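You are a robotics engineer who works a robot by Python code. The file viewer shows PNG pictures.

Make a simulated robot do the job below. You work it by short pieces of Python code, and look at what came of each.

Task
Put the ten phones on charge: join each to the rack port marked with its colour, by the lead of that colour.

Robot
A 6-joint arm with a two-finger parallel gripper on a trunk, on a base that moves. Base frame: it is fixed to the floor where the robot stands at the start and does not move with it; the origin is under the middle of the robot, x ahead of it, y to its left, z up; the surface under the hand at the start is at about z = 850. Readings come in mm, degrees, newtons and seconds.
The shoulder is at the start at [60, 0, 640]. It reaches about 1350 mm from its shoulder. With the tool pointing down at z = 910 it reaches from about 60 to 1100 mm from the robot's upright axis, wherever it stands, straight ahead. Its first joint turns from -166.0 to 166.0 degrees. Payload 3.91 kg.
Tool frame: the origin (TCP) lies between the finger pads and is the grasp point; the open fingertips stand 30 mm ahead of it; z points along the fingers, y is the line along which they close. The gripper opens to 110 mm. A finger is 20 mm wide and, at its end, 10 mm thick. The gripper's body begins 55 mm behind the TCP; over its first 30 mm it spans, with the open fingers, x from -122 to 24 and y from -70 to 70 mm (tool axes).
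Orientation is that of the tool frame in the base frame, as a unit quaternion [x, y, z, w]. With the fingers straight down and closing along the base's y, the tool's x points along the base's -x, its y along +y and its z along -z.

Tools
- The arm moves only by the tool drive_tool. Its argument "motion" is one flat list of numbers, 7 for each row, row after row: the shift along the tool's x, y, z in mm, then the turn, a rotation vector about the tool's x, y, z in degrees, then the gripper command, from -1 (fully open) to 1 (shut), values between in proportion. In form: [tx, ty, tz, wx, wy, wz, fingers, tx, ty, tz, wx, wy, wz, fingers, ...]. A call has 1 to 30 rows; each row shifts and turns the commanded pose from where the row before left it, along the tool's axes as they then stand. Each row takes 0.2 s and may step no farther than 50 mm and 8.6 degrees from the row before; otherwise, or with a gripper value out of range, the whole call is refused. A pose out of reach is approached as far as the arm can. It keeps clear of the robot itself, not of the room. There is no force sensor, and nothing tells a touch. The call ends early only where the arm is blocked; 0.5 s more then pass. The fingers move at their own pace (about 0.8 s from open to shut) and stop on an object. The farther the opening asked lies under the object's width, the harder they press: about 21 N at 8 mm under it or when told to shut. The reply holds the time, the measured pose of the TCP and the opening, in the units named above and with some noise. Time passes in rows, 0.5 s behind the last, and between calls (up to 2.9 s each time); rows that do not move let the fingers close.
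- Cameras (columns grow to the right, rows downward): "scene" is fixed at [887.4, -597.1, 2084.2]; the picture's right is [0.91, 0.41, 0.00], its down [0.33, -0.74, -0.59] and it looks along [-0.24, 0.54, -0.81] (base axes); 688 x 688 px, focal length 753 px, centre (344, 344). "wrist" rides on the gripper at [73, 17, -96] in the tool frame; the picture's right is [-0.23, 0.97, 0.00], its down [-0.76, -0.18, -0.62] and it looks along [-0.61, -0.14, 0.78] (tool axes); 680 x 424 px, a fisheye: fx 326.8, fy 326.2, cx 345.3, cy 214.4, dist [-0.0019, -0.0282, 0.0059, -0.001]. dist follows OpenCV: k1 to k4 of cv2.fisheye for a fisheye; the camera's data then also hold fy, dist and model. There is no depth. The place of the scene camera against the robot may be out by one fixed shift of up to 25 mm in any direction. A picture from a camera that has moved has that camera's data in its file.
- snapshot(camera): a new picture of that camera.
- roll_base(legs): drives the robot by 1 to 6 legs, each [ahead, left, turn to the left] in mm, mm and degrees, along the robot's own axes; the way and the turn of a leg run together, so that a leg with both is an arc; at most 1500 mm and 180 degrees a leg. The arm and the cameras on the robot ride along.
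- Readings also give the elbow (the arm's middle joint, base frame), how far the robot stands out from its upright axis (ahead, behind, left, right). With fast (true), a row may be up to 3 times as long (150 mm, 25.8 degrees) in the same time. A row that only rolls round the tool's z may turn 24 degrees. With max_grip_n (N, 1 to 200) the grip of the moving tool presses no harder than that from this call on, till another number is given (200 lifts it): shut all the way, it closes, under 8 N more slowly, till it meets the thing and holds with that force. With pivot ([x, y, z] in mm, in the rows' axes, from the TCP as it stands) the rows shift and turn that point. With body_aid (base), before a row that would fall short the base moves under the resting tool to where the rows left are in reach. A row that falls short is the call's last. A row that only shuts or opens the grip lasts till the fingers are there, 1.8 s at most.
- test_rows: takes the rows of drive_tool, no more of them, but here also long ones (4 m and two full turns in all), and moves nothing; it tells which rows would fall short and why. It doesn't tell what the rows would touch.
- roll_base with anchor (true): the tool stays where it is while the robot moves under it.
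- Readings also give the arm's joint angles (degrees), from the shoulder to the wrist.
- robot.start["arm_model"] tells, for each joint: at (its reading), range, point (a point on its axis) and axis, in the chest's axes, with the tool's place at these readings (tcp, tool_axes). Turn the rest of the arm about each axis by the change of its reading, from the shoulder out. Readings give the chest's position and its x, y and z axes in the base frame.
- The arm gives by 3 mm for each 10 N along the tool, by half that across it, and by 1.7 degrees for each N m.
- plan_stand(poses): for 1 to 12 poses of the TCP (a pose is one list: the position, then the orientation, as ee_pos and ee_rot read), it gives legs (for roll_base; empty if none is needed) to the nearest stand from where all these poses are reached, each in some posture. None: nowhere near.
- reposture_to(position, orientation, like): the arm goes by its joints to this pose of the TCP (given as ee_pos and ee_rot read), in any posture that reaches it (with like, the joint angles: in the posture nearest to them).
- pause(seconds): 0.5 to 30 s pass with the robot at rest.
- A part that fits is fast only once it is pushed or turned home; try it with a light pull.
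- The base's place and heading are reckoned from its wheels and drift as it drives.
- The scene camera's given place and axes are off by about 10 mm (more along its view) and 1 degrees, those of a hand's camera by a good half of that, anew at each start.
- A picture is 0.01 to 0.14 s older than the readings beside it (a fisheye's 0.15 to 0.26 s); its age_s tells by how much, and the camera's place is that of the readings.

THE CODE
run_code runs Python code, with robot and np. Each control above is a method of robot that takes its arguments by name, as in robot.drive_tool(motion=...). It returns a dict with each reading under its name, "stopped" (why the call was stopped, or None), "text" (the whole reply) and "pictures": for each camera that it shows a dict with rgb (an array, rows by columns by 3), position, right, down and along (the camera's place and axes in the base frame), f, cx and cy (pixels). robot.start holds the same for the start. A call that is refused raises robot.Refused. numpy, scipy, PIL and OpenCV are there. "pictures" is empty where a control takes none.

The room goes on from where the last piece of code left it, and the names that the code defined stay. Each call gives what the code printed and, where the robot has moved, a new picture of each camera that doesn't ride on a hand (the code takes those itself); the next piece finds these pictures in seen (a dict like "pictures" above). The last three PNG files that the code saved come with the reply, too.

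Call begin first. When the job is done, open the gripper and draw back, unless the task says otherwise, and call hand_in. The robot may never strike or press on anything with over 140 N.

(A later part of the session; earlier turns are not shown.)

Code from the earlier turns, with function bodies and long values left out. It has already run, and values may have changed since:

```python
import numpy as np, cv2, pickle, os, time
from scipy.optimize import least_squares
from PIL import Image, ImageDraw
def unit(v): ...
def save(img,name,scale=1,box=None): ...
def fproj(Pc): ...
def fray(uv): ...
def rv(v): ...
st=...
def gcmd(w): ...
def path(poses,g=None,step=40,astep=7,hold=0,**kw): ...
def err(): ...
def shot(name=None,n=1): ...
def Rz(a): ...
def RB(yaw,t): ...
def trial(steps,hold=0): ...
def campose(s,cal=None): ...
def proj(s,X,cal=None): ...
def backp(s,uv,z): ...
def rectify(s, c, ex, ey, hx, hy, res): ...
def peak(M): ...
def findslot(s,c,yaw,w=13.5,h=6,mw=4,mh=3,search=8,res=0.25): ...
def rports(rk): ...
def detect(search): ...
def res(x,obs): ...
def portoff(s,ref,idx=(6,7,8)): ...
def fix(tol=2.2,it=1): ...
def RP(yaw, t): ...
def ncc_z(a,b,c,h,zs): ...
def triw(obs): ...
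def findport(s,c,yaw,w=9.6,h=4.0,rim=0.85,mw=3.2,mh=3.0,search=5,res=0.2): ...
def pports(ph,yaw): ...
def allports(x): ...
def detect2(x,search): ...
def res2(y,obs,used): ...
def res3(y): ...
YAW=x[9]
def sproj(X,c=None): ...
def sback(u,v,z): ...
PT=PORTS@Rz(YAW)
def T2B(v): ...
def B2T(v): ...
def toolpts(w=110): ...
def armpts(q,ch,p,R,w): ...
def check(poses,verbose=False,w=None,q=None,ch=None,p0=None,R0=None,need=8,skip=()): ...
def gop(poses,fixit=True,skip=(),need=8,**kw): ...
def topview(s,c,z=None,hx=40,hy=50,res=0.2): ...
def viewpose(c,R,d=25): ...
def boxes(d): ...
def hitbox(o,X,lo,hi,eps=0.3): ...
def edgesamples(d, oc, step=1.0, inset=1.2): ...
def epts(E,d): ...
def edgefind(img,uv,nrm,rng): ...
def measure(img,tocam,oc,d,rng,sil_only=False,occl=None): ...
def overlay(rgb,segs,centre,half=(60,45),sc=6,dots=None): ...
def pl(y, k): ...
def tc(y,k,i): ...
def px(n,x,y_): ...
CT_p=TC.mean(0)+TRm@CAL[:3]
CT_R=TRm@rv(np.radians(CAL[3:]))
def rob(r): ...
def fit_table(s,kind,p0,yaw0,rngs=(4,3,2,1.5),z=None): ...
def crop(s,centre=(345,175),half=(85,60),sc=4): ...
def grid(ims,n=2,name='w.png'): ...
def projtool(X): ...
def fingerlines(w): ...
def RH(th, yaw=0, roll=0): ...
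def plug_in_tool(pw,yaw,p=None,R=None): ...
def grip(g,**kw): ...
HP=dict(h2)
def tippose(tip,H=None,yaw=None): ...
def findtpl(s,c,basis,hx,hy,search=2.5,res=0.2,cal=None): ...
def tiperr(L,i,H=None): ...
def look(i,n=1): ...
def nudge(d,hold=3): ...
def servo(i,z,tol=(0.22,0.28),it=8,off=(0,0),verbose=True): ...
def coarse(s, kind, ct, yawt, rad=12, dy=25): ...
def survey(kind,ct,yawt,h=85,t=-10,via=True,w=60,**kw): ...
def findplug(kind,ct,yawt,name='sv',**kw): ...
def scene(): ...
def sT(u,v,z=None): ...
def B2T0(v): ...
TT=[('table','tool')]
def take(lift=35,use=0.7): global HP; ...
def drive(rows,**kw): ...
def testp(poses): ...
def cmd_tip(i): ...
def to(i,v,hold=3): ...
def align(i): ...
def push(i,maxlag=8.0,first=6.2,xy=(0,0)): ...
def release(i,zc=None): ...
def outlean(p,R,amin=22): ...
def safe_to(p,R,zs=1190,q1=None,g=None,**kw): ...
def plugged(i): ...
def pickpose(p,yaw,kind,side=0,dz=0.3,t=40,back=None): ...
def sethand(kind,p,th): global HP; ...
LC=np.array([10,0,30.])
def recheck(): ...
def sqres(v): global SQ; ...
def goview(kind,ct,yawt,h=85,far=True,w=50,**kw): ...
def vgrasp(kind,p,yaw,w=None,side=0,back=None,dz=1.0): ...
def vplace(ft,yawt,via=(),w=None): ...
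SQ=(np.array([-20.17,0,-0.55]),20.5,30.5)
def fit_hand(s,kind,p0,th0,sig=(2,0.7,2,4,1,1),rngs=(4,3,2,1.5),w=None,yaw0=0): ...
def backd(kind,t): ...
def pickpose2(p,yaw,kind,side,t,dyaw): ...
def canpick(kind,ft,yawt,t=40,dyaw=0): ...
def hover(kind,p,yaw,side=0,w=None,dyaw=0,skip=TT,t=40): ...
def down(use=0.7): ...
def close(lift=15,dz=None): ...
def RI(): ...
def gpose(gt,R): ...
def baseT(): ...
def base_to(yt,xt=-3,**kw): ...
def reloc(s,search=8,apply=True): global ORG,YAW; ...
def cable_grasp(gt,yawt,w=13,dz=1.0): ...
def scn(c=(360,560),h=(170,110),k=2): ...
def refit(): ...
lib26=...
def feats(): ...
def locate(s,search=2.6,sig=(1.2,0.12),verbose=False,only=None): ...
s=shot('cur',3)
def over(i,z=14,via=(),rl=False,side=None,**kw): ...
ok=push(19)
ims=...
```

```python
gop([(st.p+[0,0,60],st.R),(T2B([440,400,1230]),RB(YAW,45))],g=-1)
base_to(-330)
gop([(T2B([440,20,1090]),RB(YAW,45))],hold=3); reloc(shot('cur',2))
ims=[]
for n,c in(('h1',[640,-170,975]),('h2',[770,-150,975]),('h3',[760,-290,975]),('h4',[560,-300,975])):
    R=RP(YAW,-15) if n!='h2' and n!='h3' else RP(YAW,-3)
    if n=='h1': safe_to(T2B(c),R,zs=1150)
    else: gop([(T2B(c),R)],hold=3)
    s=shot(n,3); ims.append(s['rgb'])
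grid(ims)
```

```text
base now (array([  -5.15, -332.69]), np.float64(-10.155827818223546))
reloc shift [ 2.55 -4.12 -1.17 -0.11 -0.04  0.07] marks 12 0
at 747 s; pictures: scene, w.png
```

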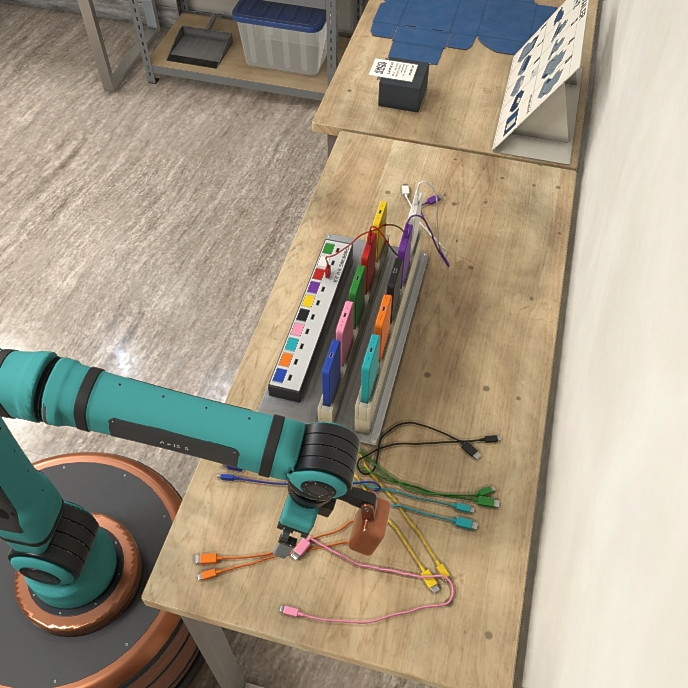

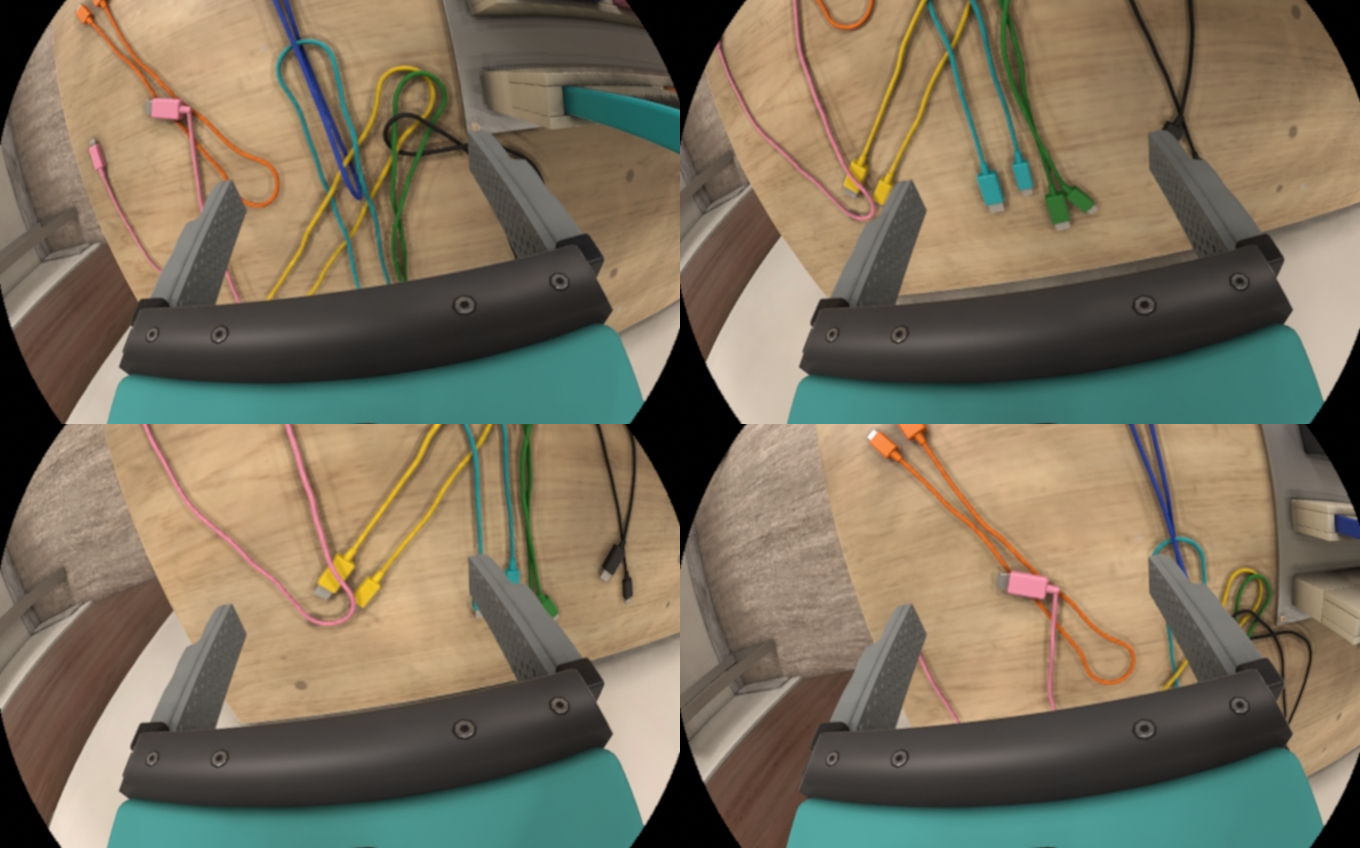

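```python
ims=[]
for n,c,R in(('h5',[635,-165,925],RP(YAW,-12)),('h6',[650,-190,925],RP(YAW+90,5))):
    gop([(T2B(c)+[0,0,30],R),(T2B(c),R)],hold=3); s=shot(n,3); ims.append(np.array(Image.fromarray(s['rgb']).crop((200,0,520,260)).resize((960,780),Image.BICUBIC)))
grid(ims)
```

```text
at 753 s; pictures: scene, w.png
```

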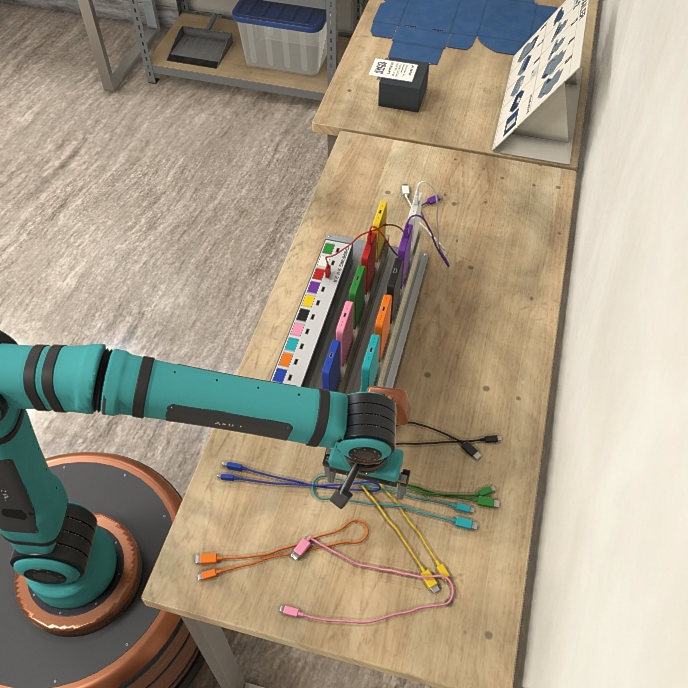

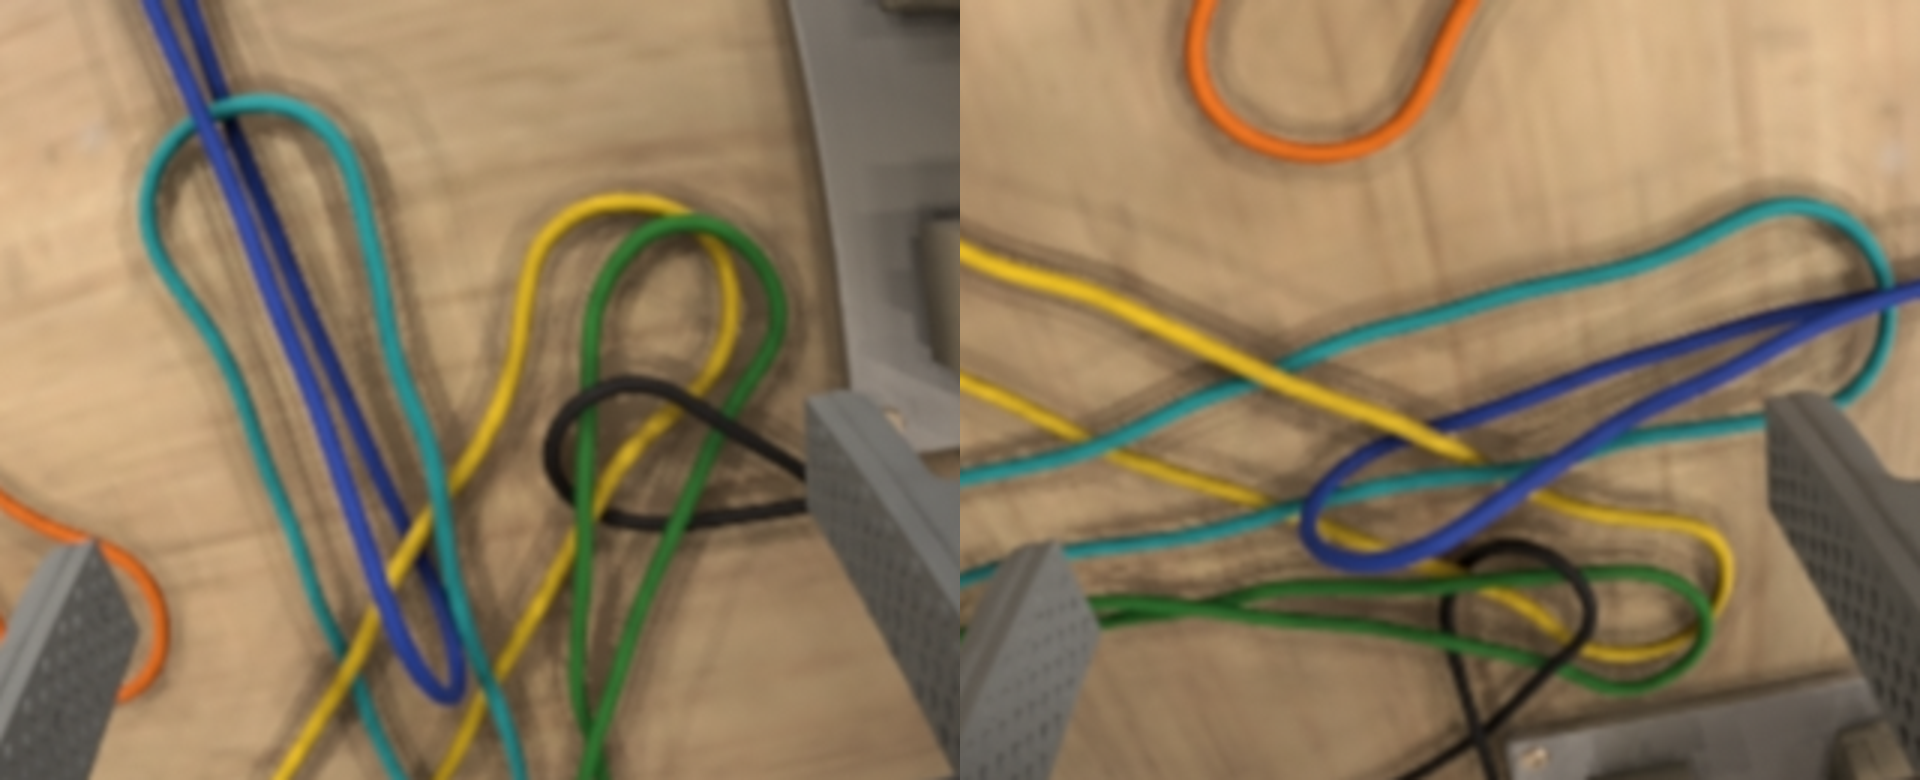

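```python
print(sT(492,439),sT(471,450),sT(486,491),sT(488,501),sT(463,508),sT(462,523))
gop([(st.p+[0,0,50],st.R),(T2B([740,-110,990]),RP(YAW+30,5)),(T2B([800,-60,935]),RP(YAW+20,10))],hold=3,g=gcmd(90))
pP,yP,im=findplug('C',(858,-19),22); grid([im,st.shots['sv']['rgb']]); canpick('C',B2T(pP),yP-YAW)
```

```text
[847.33 -19.2  854.8 ] [813.72 -51.84 854.8 ] [ 852.34 -125.5   854.8 ] [ 858.56 -143.43  854.8 ] [ 818.69 -167.67  854.8 ] [ 821.66 -195.33  854.8 ]
plug C front T [857.08 -14.94 853.95] yawT 20.0 coarse [858.15 -14.23 855.52] 21 112
NOT OK margin 47.9 ikerr 0.0 jump 0.1 q end [-33.  13.  99.  -4.  28.   6.] j7 6.0 6.0 {('table', 'tool'): 2.3, ('table', 'cam'): 34.3, ('far', 'fore'): -7.3, ('far', 'wrist'): 25.1}
at 756 s; pictures: scene, w.png
```

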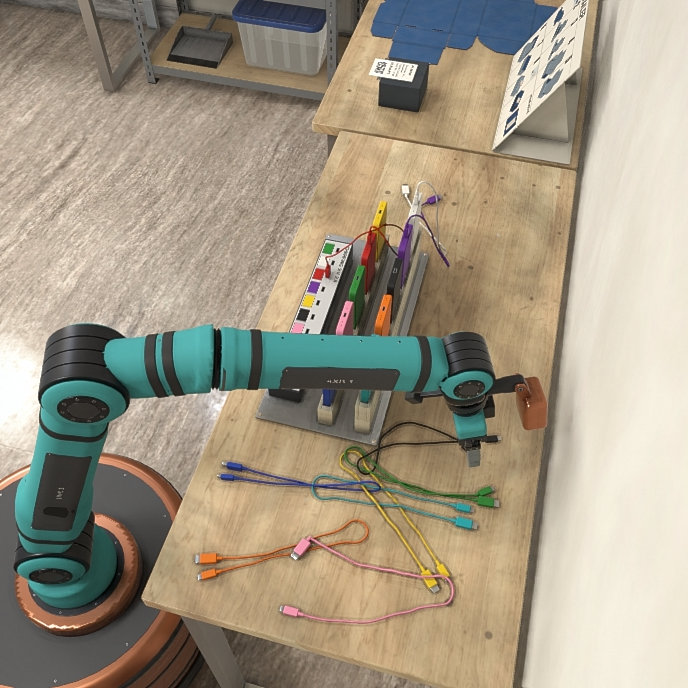

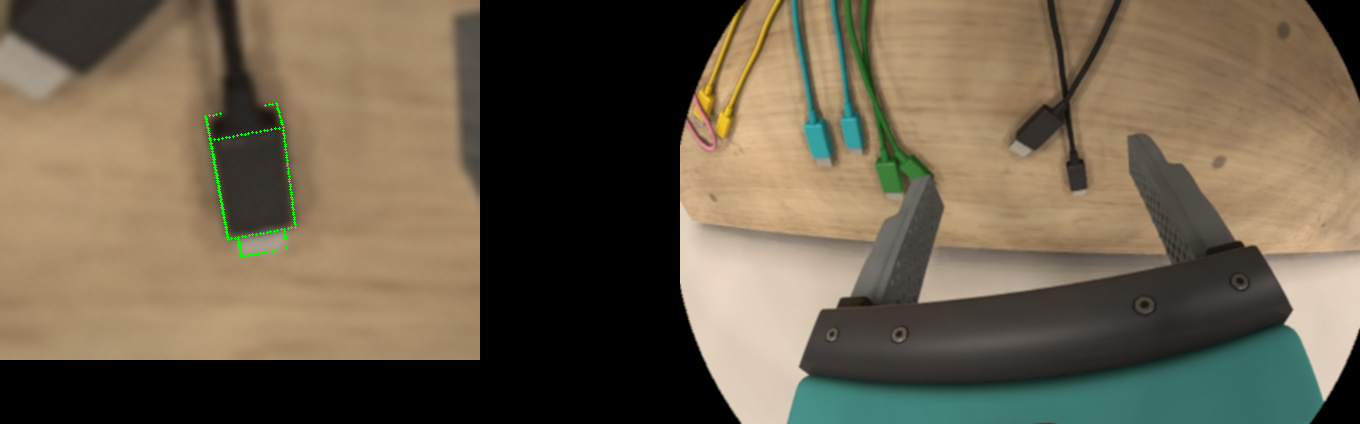

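```python
if canpick('C',B2T(pP),yP-YAW,t=38,dyaw=20):
    ims=[hover('C',pP,yP,dyaw=20,t=38),down()]; grid(ims)
```

```text
ok margin 50.0 ikerr 0.0 jump 0.1 q end [-29.  14.  97.  23.  34. -36.] j7 -36.0 -36.0 {('table', 'tool'): 2.3, ('table', 'cam'): 38.8, ('wall', 'tool'): 35.8, ('far', 'fore'): 36.7}
hover: plug seen off by [ 0.15 -0.14  1.11] yaw 0.1 read [-1.   -1.24 -0.4 ] [-29.0, 13.8, 0.0, 96.8, 22.8, 35.4, -35.8]
before closing: gap 1.3 [ 0.25  0.73  0.15 -2.81  1.04  0.72]
at 759 s; pictures: scene, w.png
```

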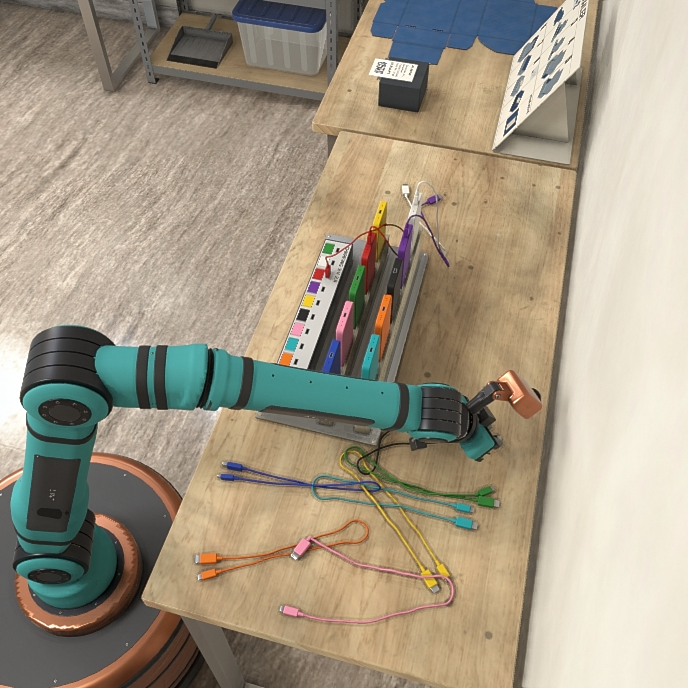

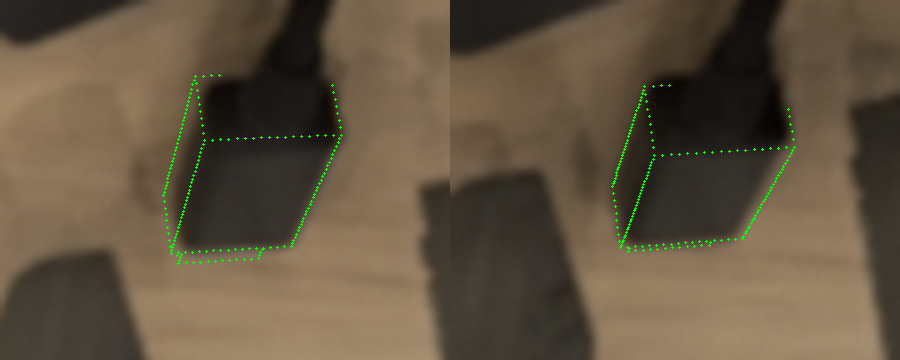

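```python
ims=[close(lift=25,dz=2.9)]; yk=yP+20
for P in([gpose([830,-20,940],RP(yk,28)),gpose([770,-70,1020],RP(yk+30,12))],[gpose([680,-170,1090],RP(yk+80,0))],[gpose([600,-220,1130],RB(YAW-20,20))],[gpose([560,-210,1220],RB(YAW-12,40))]):
    gop(P,skip=TT,step=12,astep=5,hold=3); ims.append(scn((400,440),(113,80),3))
ims.append(refit()); grid(ims); print(HP['th'],(HP['p']-LC)@HP['R'])
```

```text
opening 11.8 11.8 a 16.1 in hand [ 1.47 -0.03  1.17 -1.93  0.02 -0.22]
refit [ 0.06  0.17 -0.01 -0.47 -0.11 -0.18]
50.101781440641616 [17.45 -0.1   5.09]
at 780 s; pictures: scene, w.png
```

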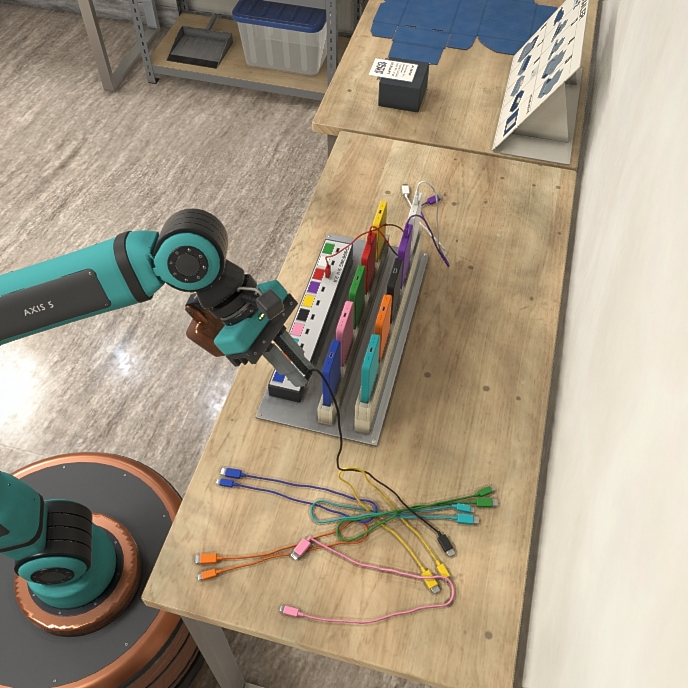

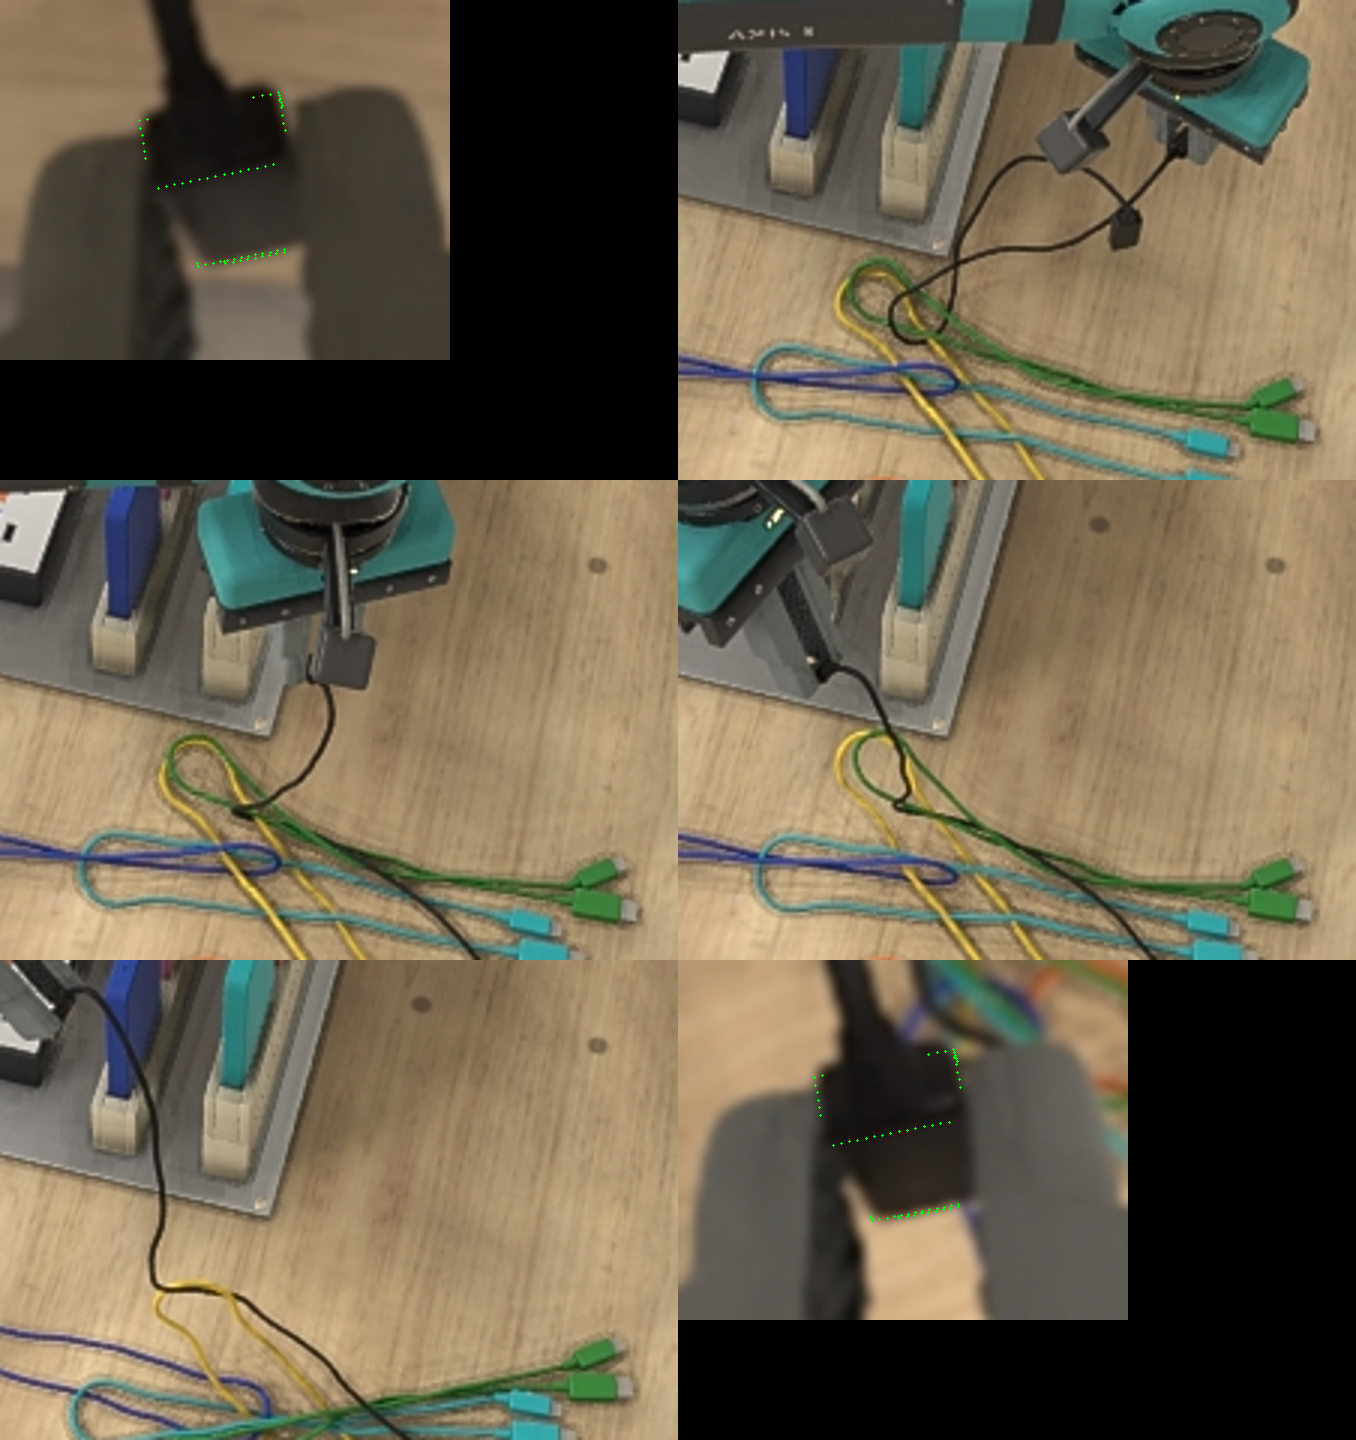

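```python
save(scene(),'w.png',5,(290,430,510,600)); save(shot('cur',2)['rgb'],'w2.png',3,(220,0,520,300))
```

```text
at 780 s; pictures: w.png, w2.png
```

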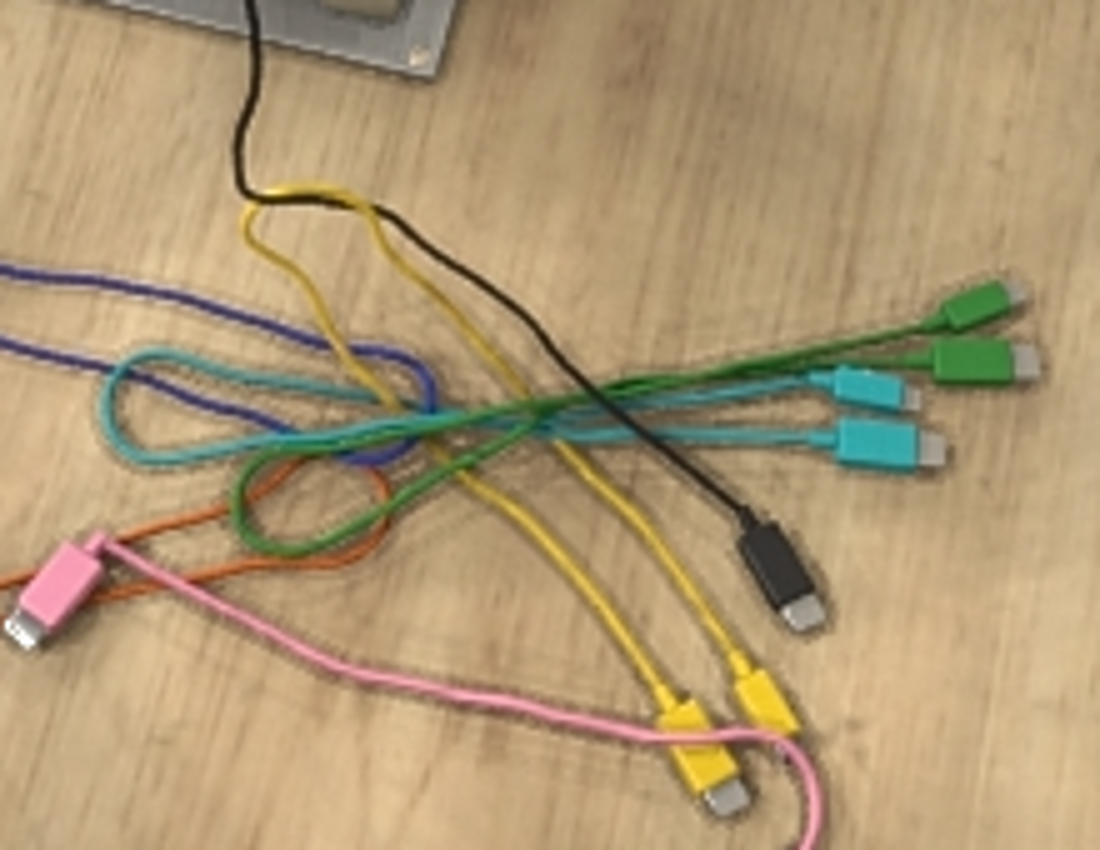

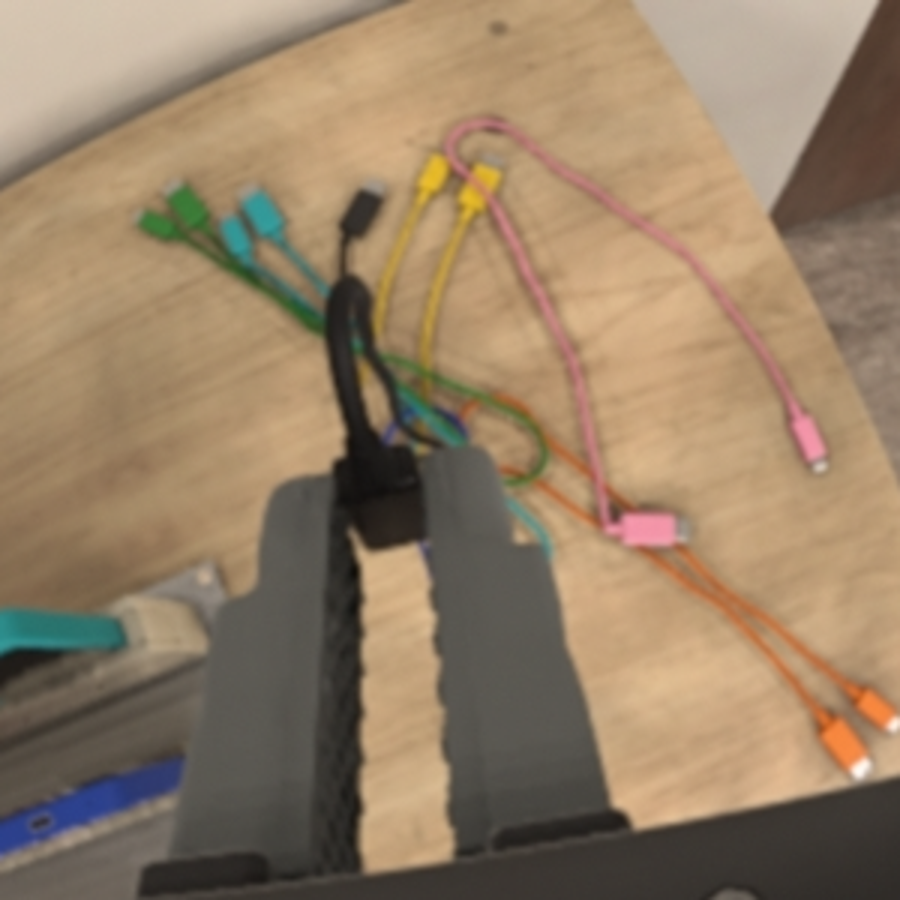

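```python
ims=[]
for g in([530,-195,1260],[510,-185,1305],[500,-180,1350],[500,-175,1400]):
    gop([gpose(g,RB(YAW-12,48))],step=8,astep=4,hold=4); ims.append(scn((370,470),(170,130),2))
grid(ims)
```

```text
at 793 s; pictures: scene, w.png
```

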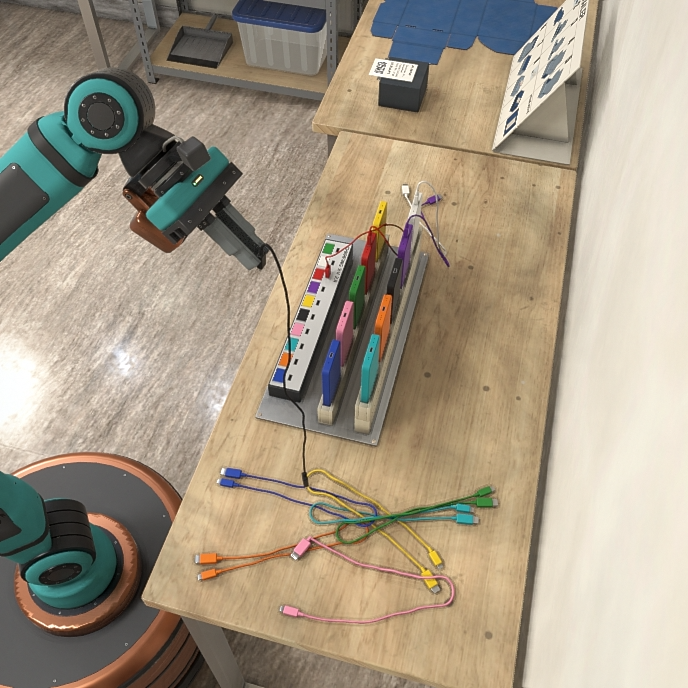

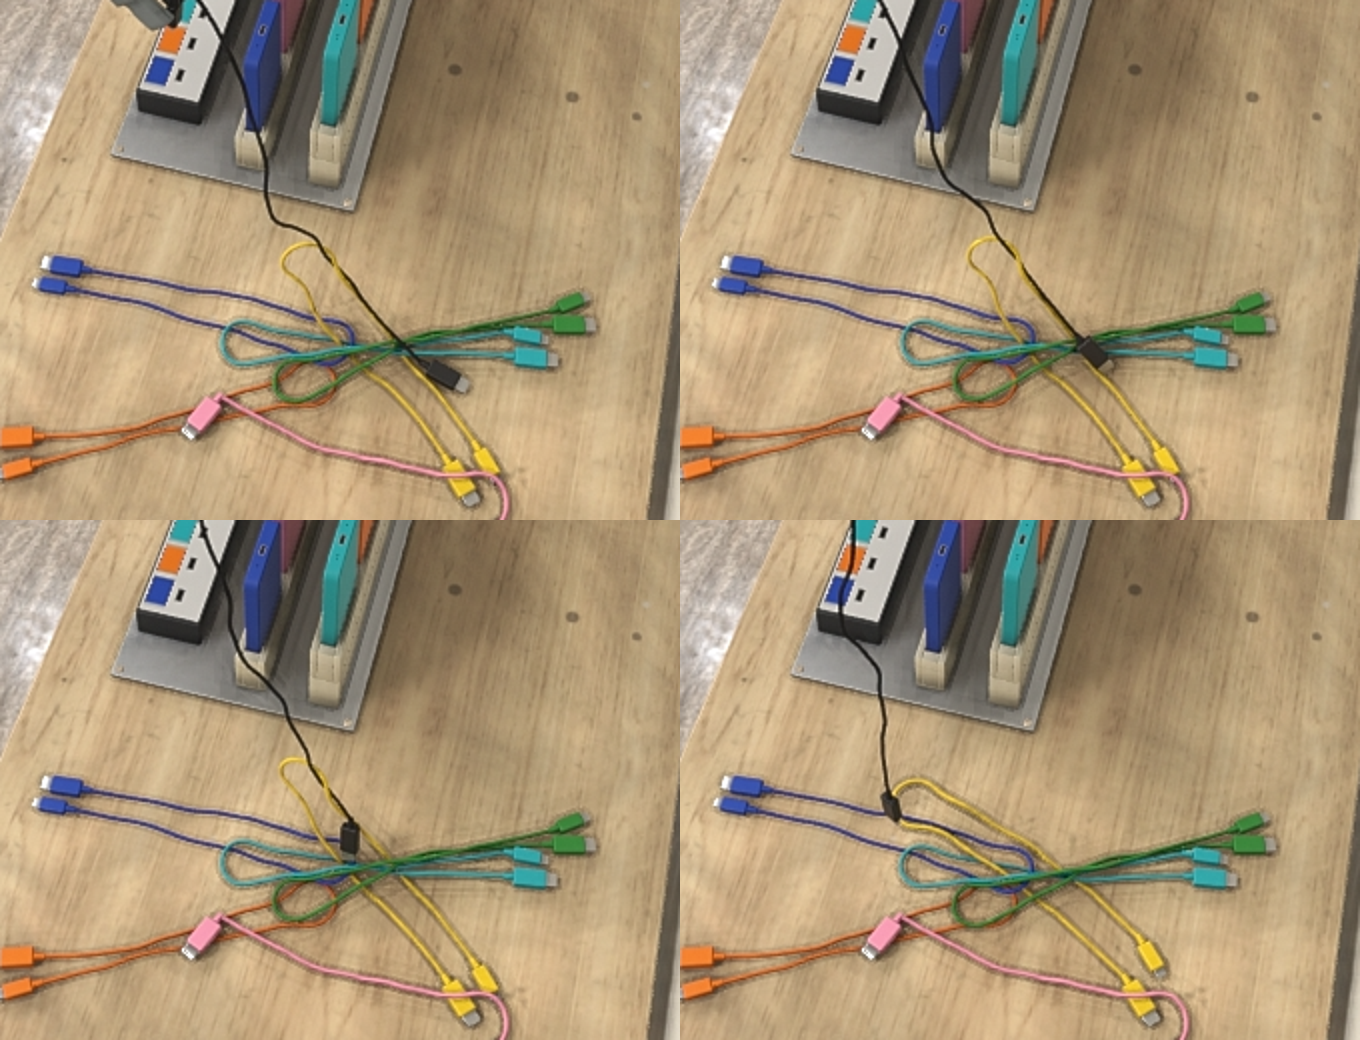

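```python
P=[gpose([520,-140,1440],RB(YAW-10,52)),gpose([660,-125,1432],RB(YAW-5,56)),gpose([800,-70,1405],RB(YAW,60))]
Q=[gpose([785,-72,1370],RB(YAW,58)),gpose([735,-75,1300],RB(YAW,54)),gpose([680,-60,1220],RI()),gpose([660,0,1165],RI())]
print(testp(P+Q))
gop(P,step=18,astep=4,hold=3); st.r=robot.pause(seconds=2); ims=[scn((450,420),(113,100),3)]
gop(Q,step=15,astep=4,hold=3); ims.append(scn((450,420),(113,100),3))
ims+=over(17,via=[gpose([650,90,1135],RI())],side=-40); grid(ims)
```

```text
every row is in reach
[-0.08  0.68  0.26  0.03  0.   -0.04] {'port15': [0.01, 0.03], 'dots15-1': [0.02, -0.07], 'dots15+1': [0.01, 0.01], 'port16': [-0.01, 0.0], 'dots16-1': [-0.02, -0.05]}
aligned [-0.22  0.21  1.76] sd [0.06 0.08 0.1 ] marks 9 0 scatter [0.33 0.24 0.23] rot [ 0.1  -0.01  0.2 ]
['port10', 'dots10+1', 'port15', 'dots15+1', 'port16', 'dots16-1', 'dots16+1', 'dots18-1', 'dots19-1']
at 820 s; pictures: scene, w.png
```

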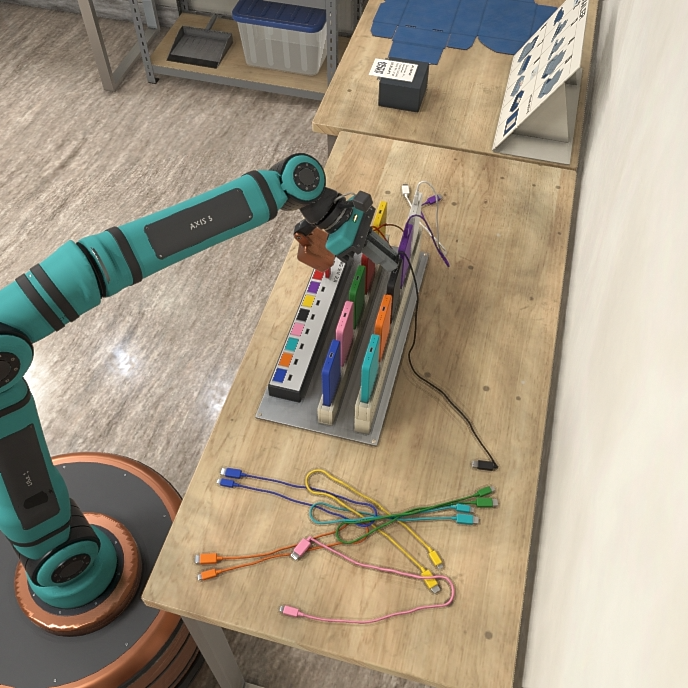

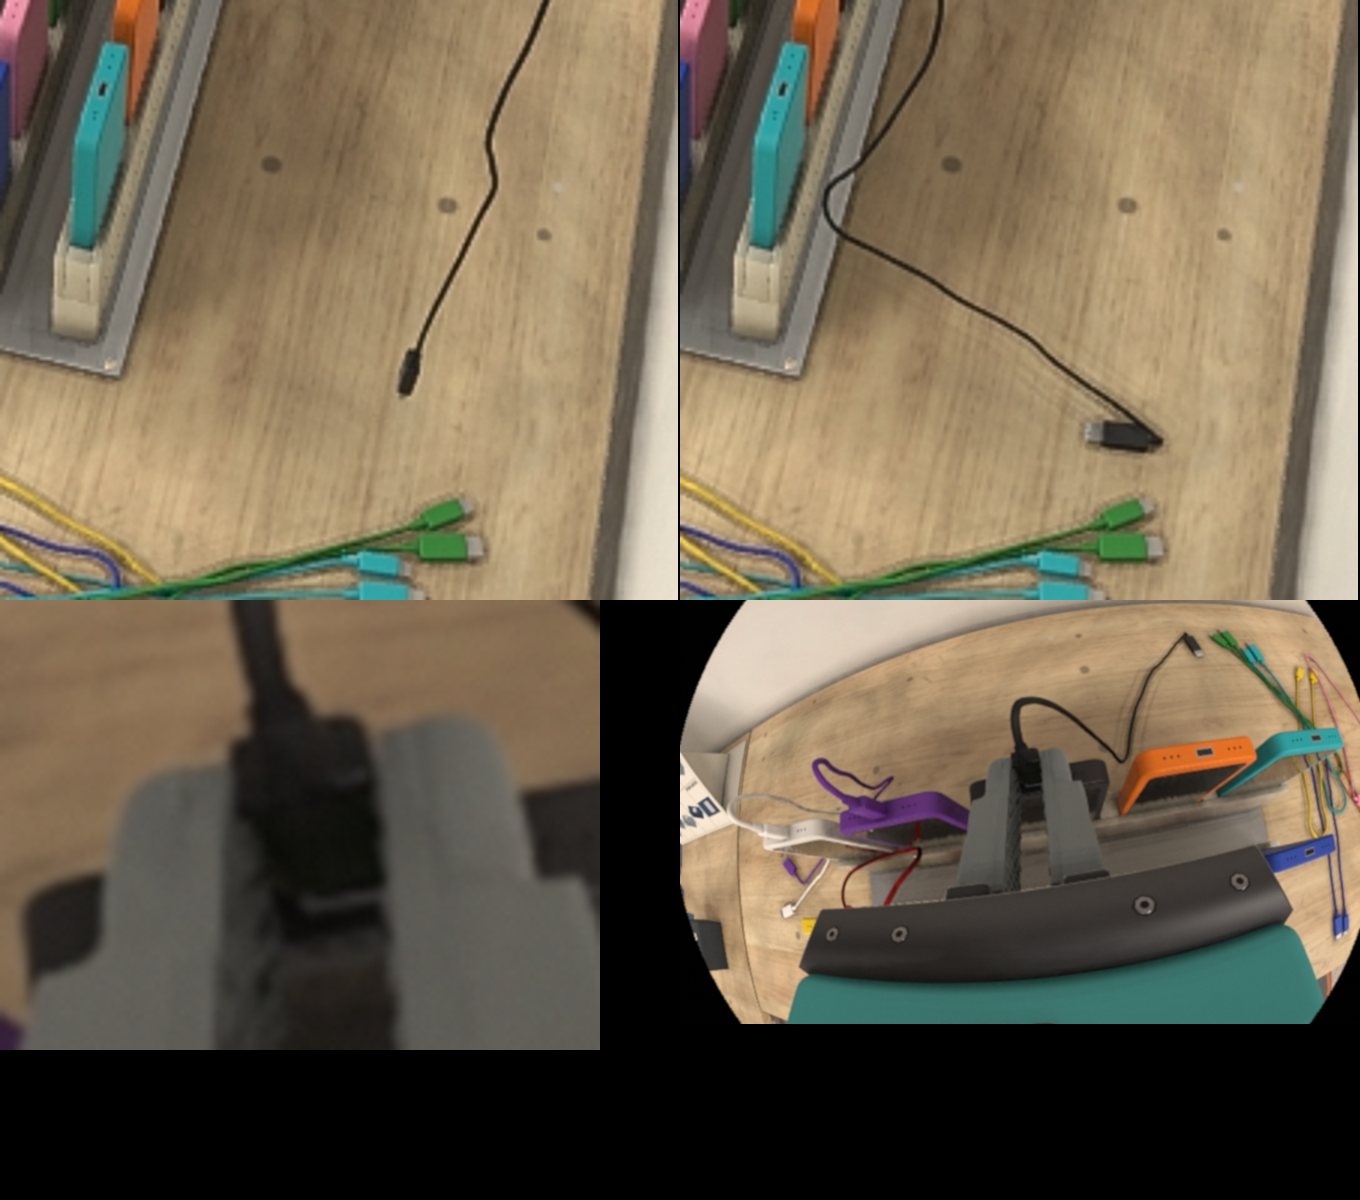

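```python
ok=push(17,xy=(-0.15,0)); ims=[crop(st.s,(345,170),(60,45),5)]
if ok: ims+=release(17); plugged(17)
grid(ims)
```

```text
seated 0.8:(0.0 0.0 0.8) -0.7:(-0.7 0.1 0.5) -2.2:(-0.6 0.2 -0.1) -3.7:(-0.8 0.3 -1.3) -5.2:(-0.9 0.2 -1.9) -7.2:(-0.9 -0.0 -4.5) -9.2:(-0.2 0.0 -5.4) -11.2:(-0.6 0.1 -5.4) -13.2:(-1.2 0.1 -5.5)
at 832 s; pictures: scene, w.png
```

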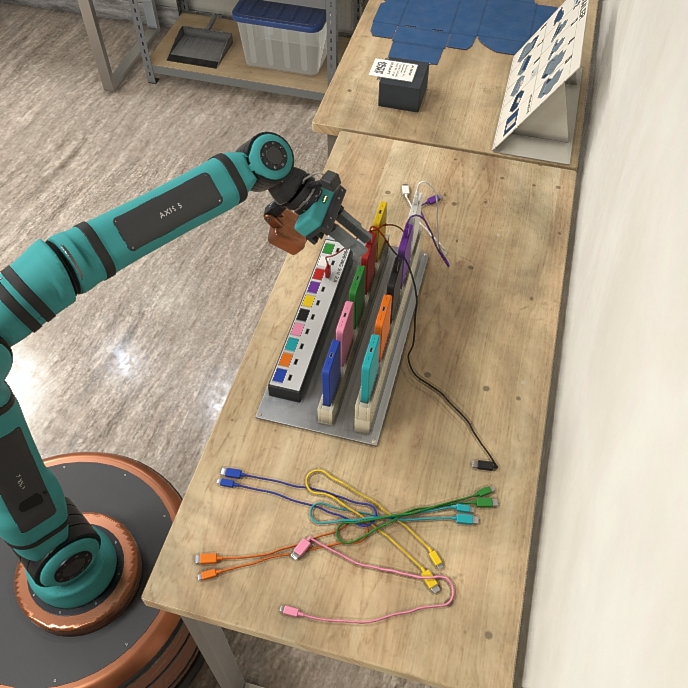

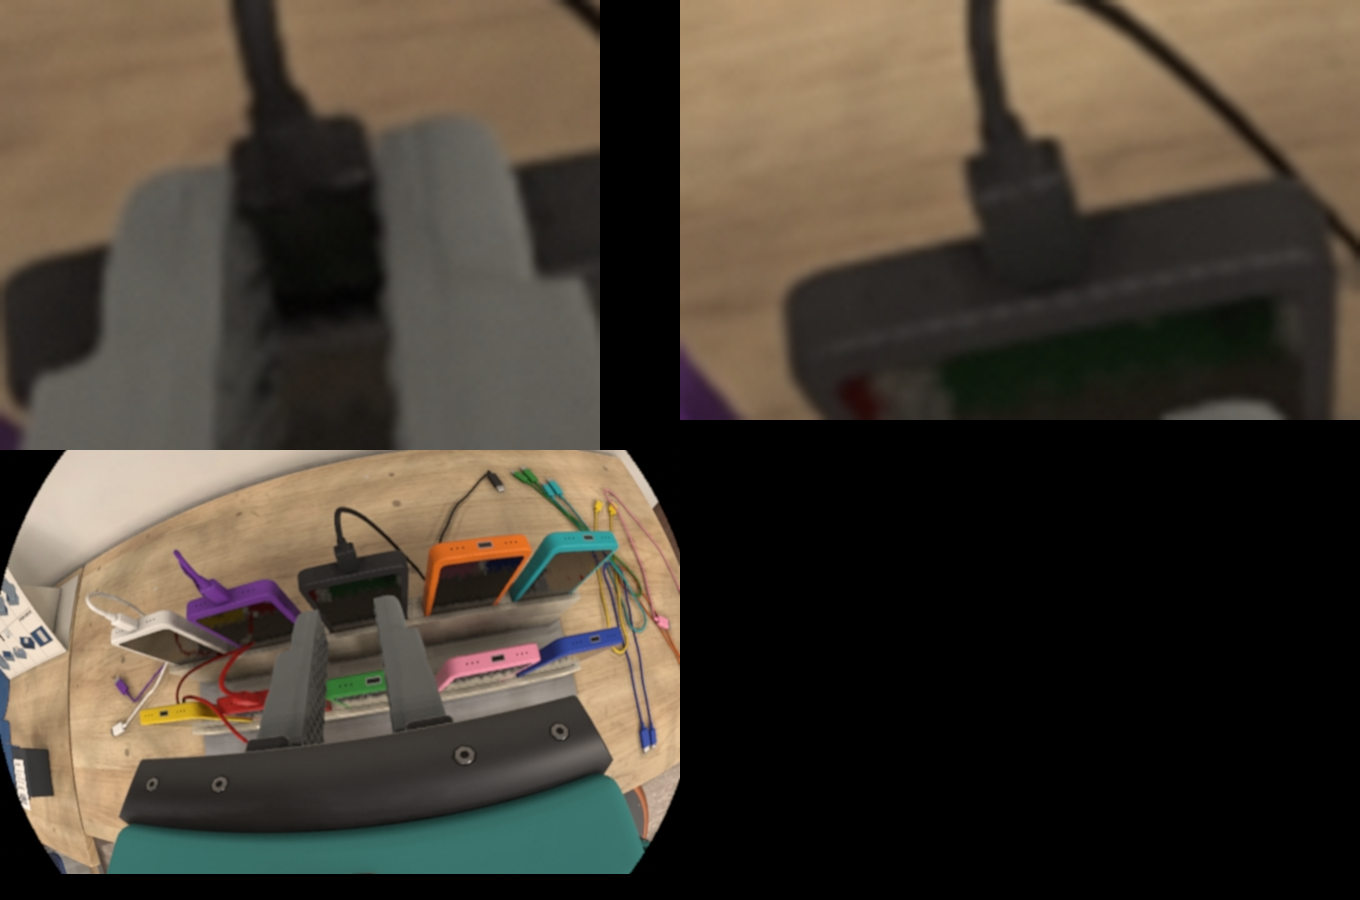

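```python
safe_to(T2B([800,-130,935]),RP(YAW+10,10),zs=1200,g=gcmd(100))
s=shot('sv',3); grid([s['rgb'],topview(s,(835,-130),hx=65,hy=85,res=0.25)])
```

```text
at 842 s; pictures: scene, w.png
```

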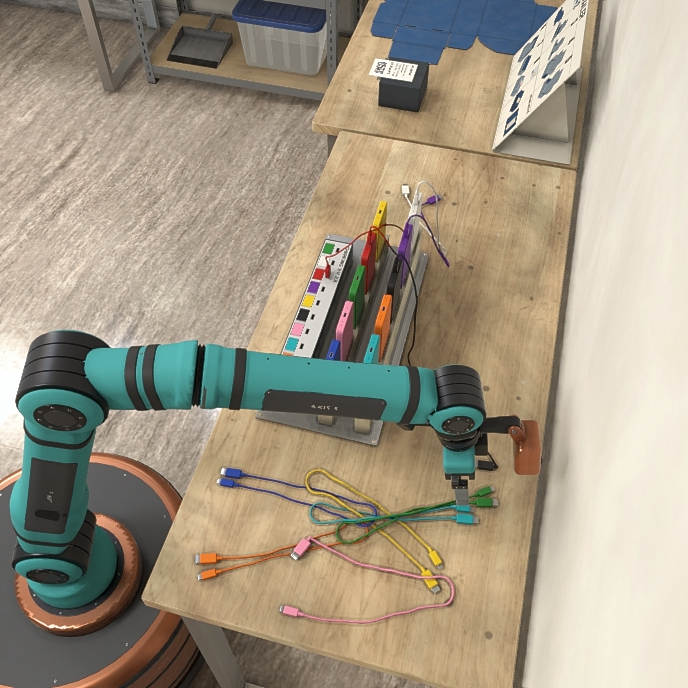

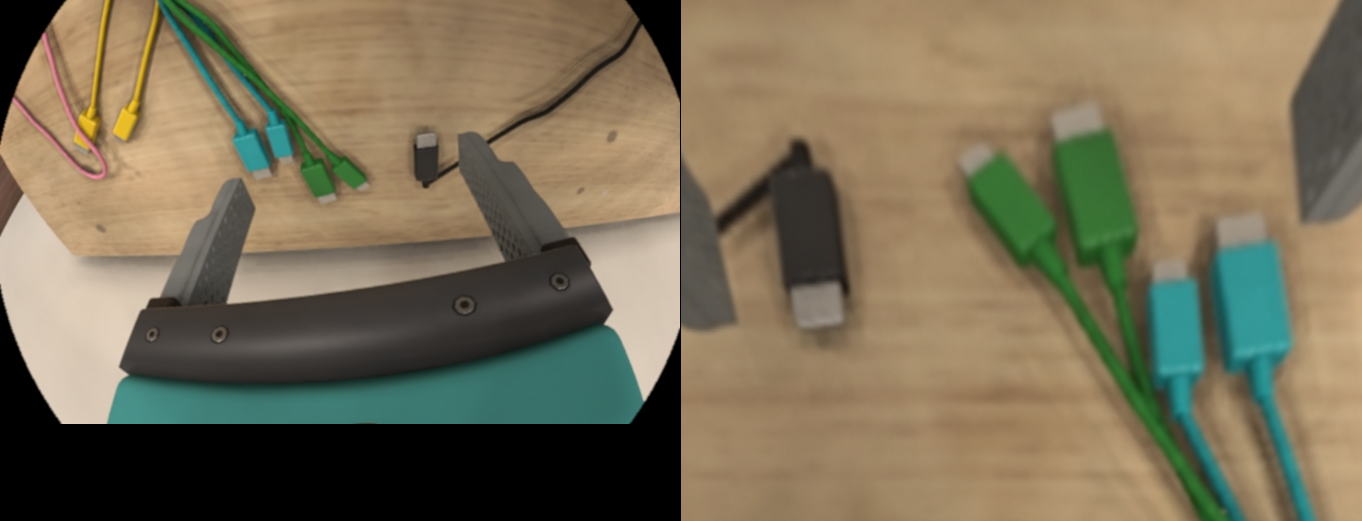

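```python
pP,yP,im=findplug('C',(848,-128),33,rad=6,dy=12); a=Rz(yP)[:,0]; b=Rz(yP)[:,1]
P,R=pickpose(pP+13.5*a,yP,'C',side=0.8,dz=0.6,t=40)
gop([(P+[0,0,40],RP(yP,32)),(P+[0,0,10],R)],g=gcmd(17),hold=4,skip=TT); s=shot('cur',2)
h=fit_hand(s,'C',plug_in_tool(pP,yP),50,sig=(0.7,3,3,0.3,1.5,0.3),rngs=(6,5,4,3,2,1.5),w=200); d=R@(h['p']-plug_in_tool(pP,yP)); print(Rz(-yP)@d)
path([(P+0.7*d+[0,0,3],R)],step=5,hold=3)
grid([im,h['im'],crop(shot('cur',2),(345,150),(68,45),5)],3)
```

```text
plug C front T [ 858.94 -120.96  853.95] yawT 35.8 coarse [ 859.62 -120.46  855.52] 33 54
[0.24 0.65 1.41]
at 846 s; pictures: scene
```

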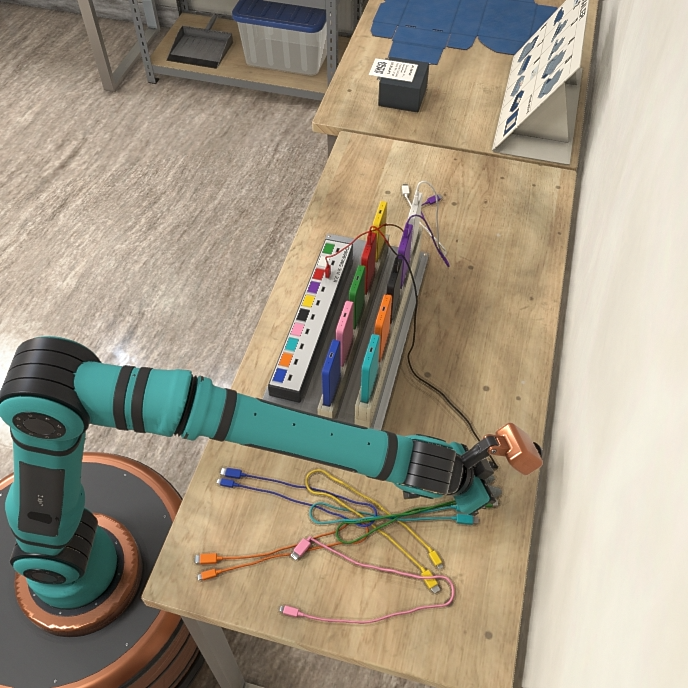

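```python
exec(r'''
def grid(ims,n=2,name='w.png'):
    h=max(i.shape[0] for i in ims); w=max(i.shape[1] for i in ims); m=-(-len(ims)//n); G=np.zeros((m*h,n*w,3),np.uint8)
    for k,i in enumerate(ims): G[k//n*h:k//n*h+i.shape[0],k%n*w:k%n*w+i.shape[1]]=i
    save(G,name,min(1,1400/max(G.shape[:2])))
''')
grid([h['im'],crop(st.shots['cur'],(345,150),(68,45),5)]); print(err())
```

```text
(array([-0.06, -0.89,  0.5 ]), array([-0.06,  0.28, -0.18]))
at 846 s; pictures: w.png
```

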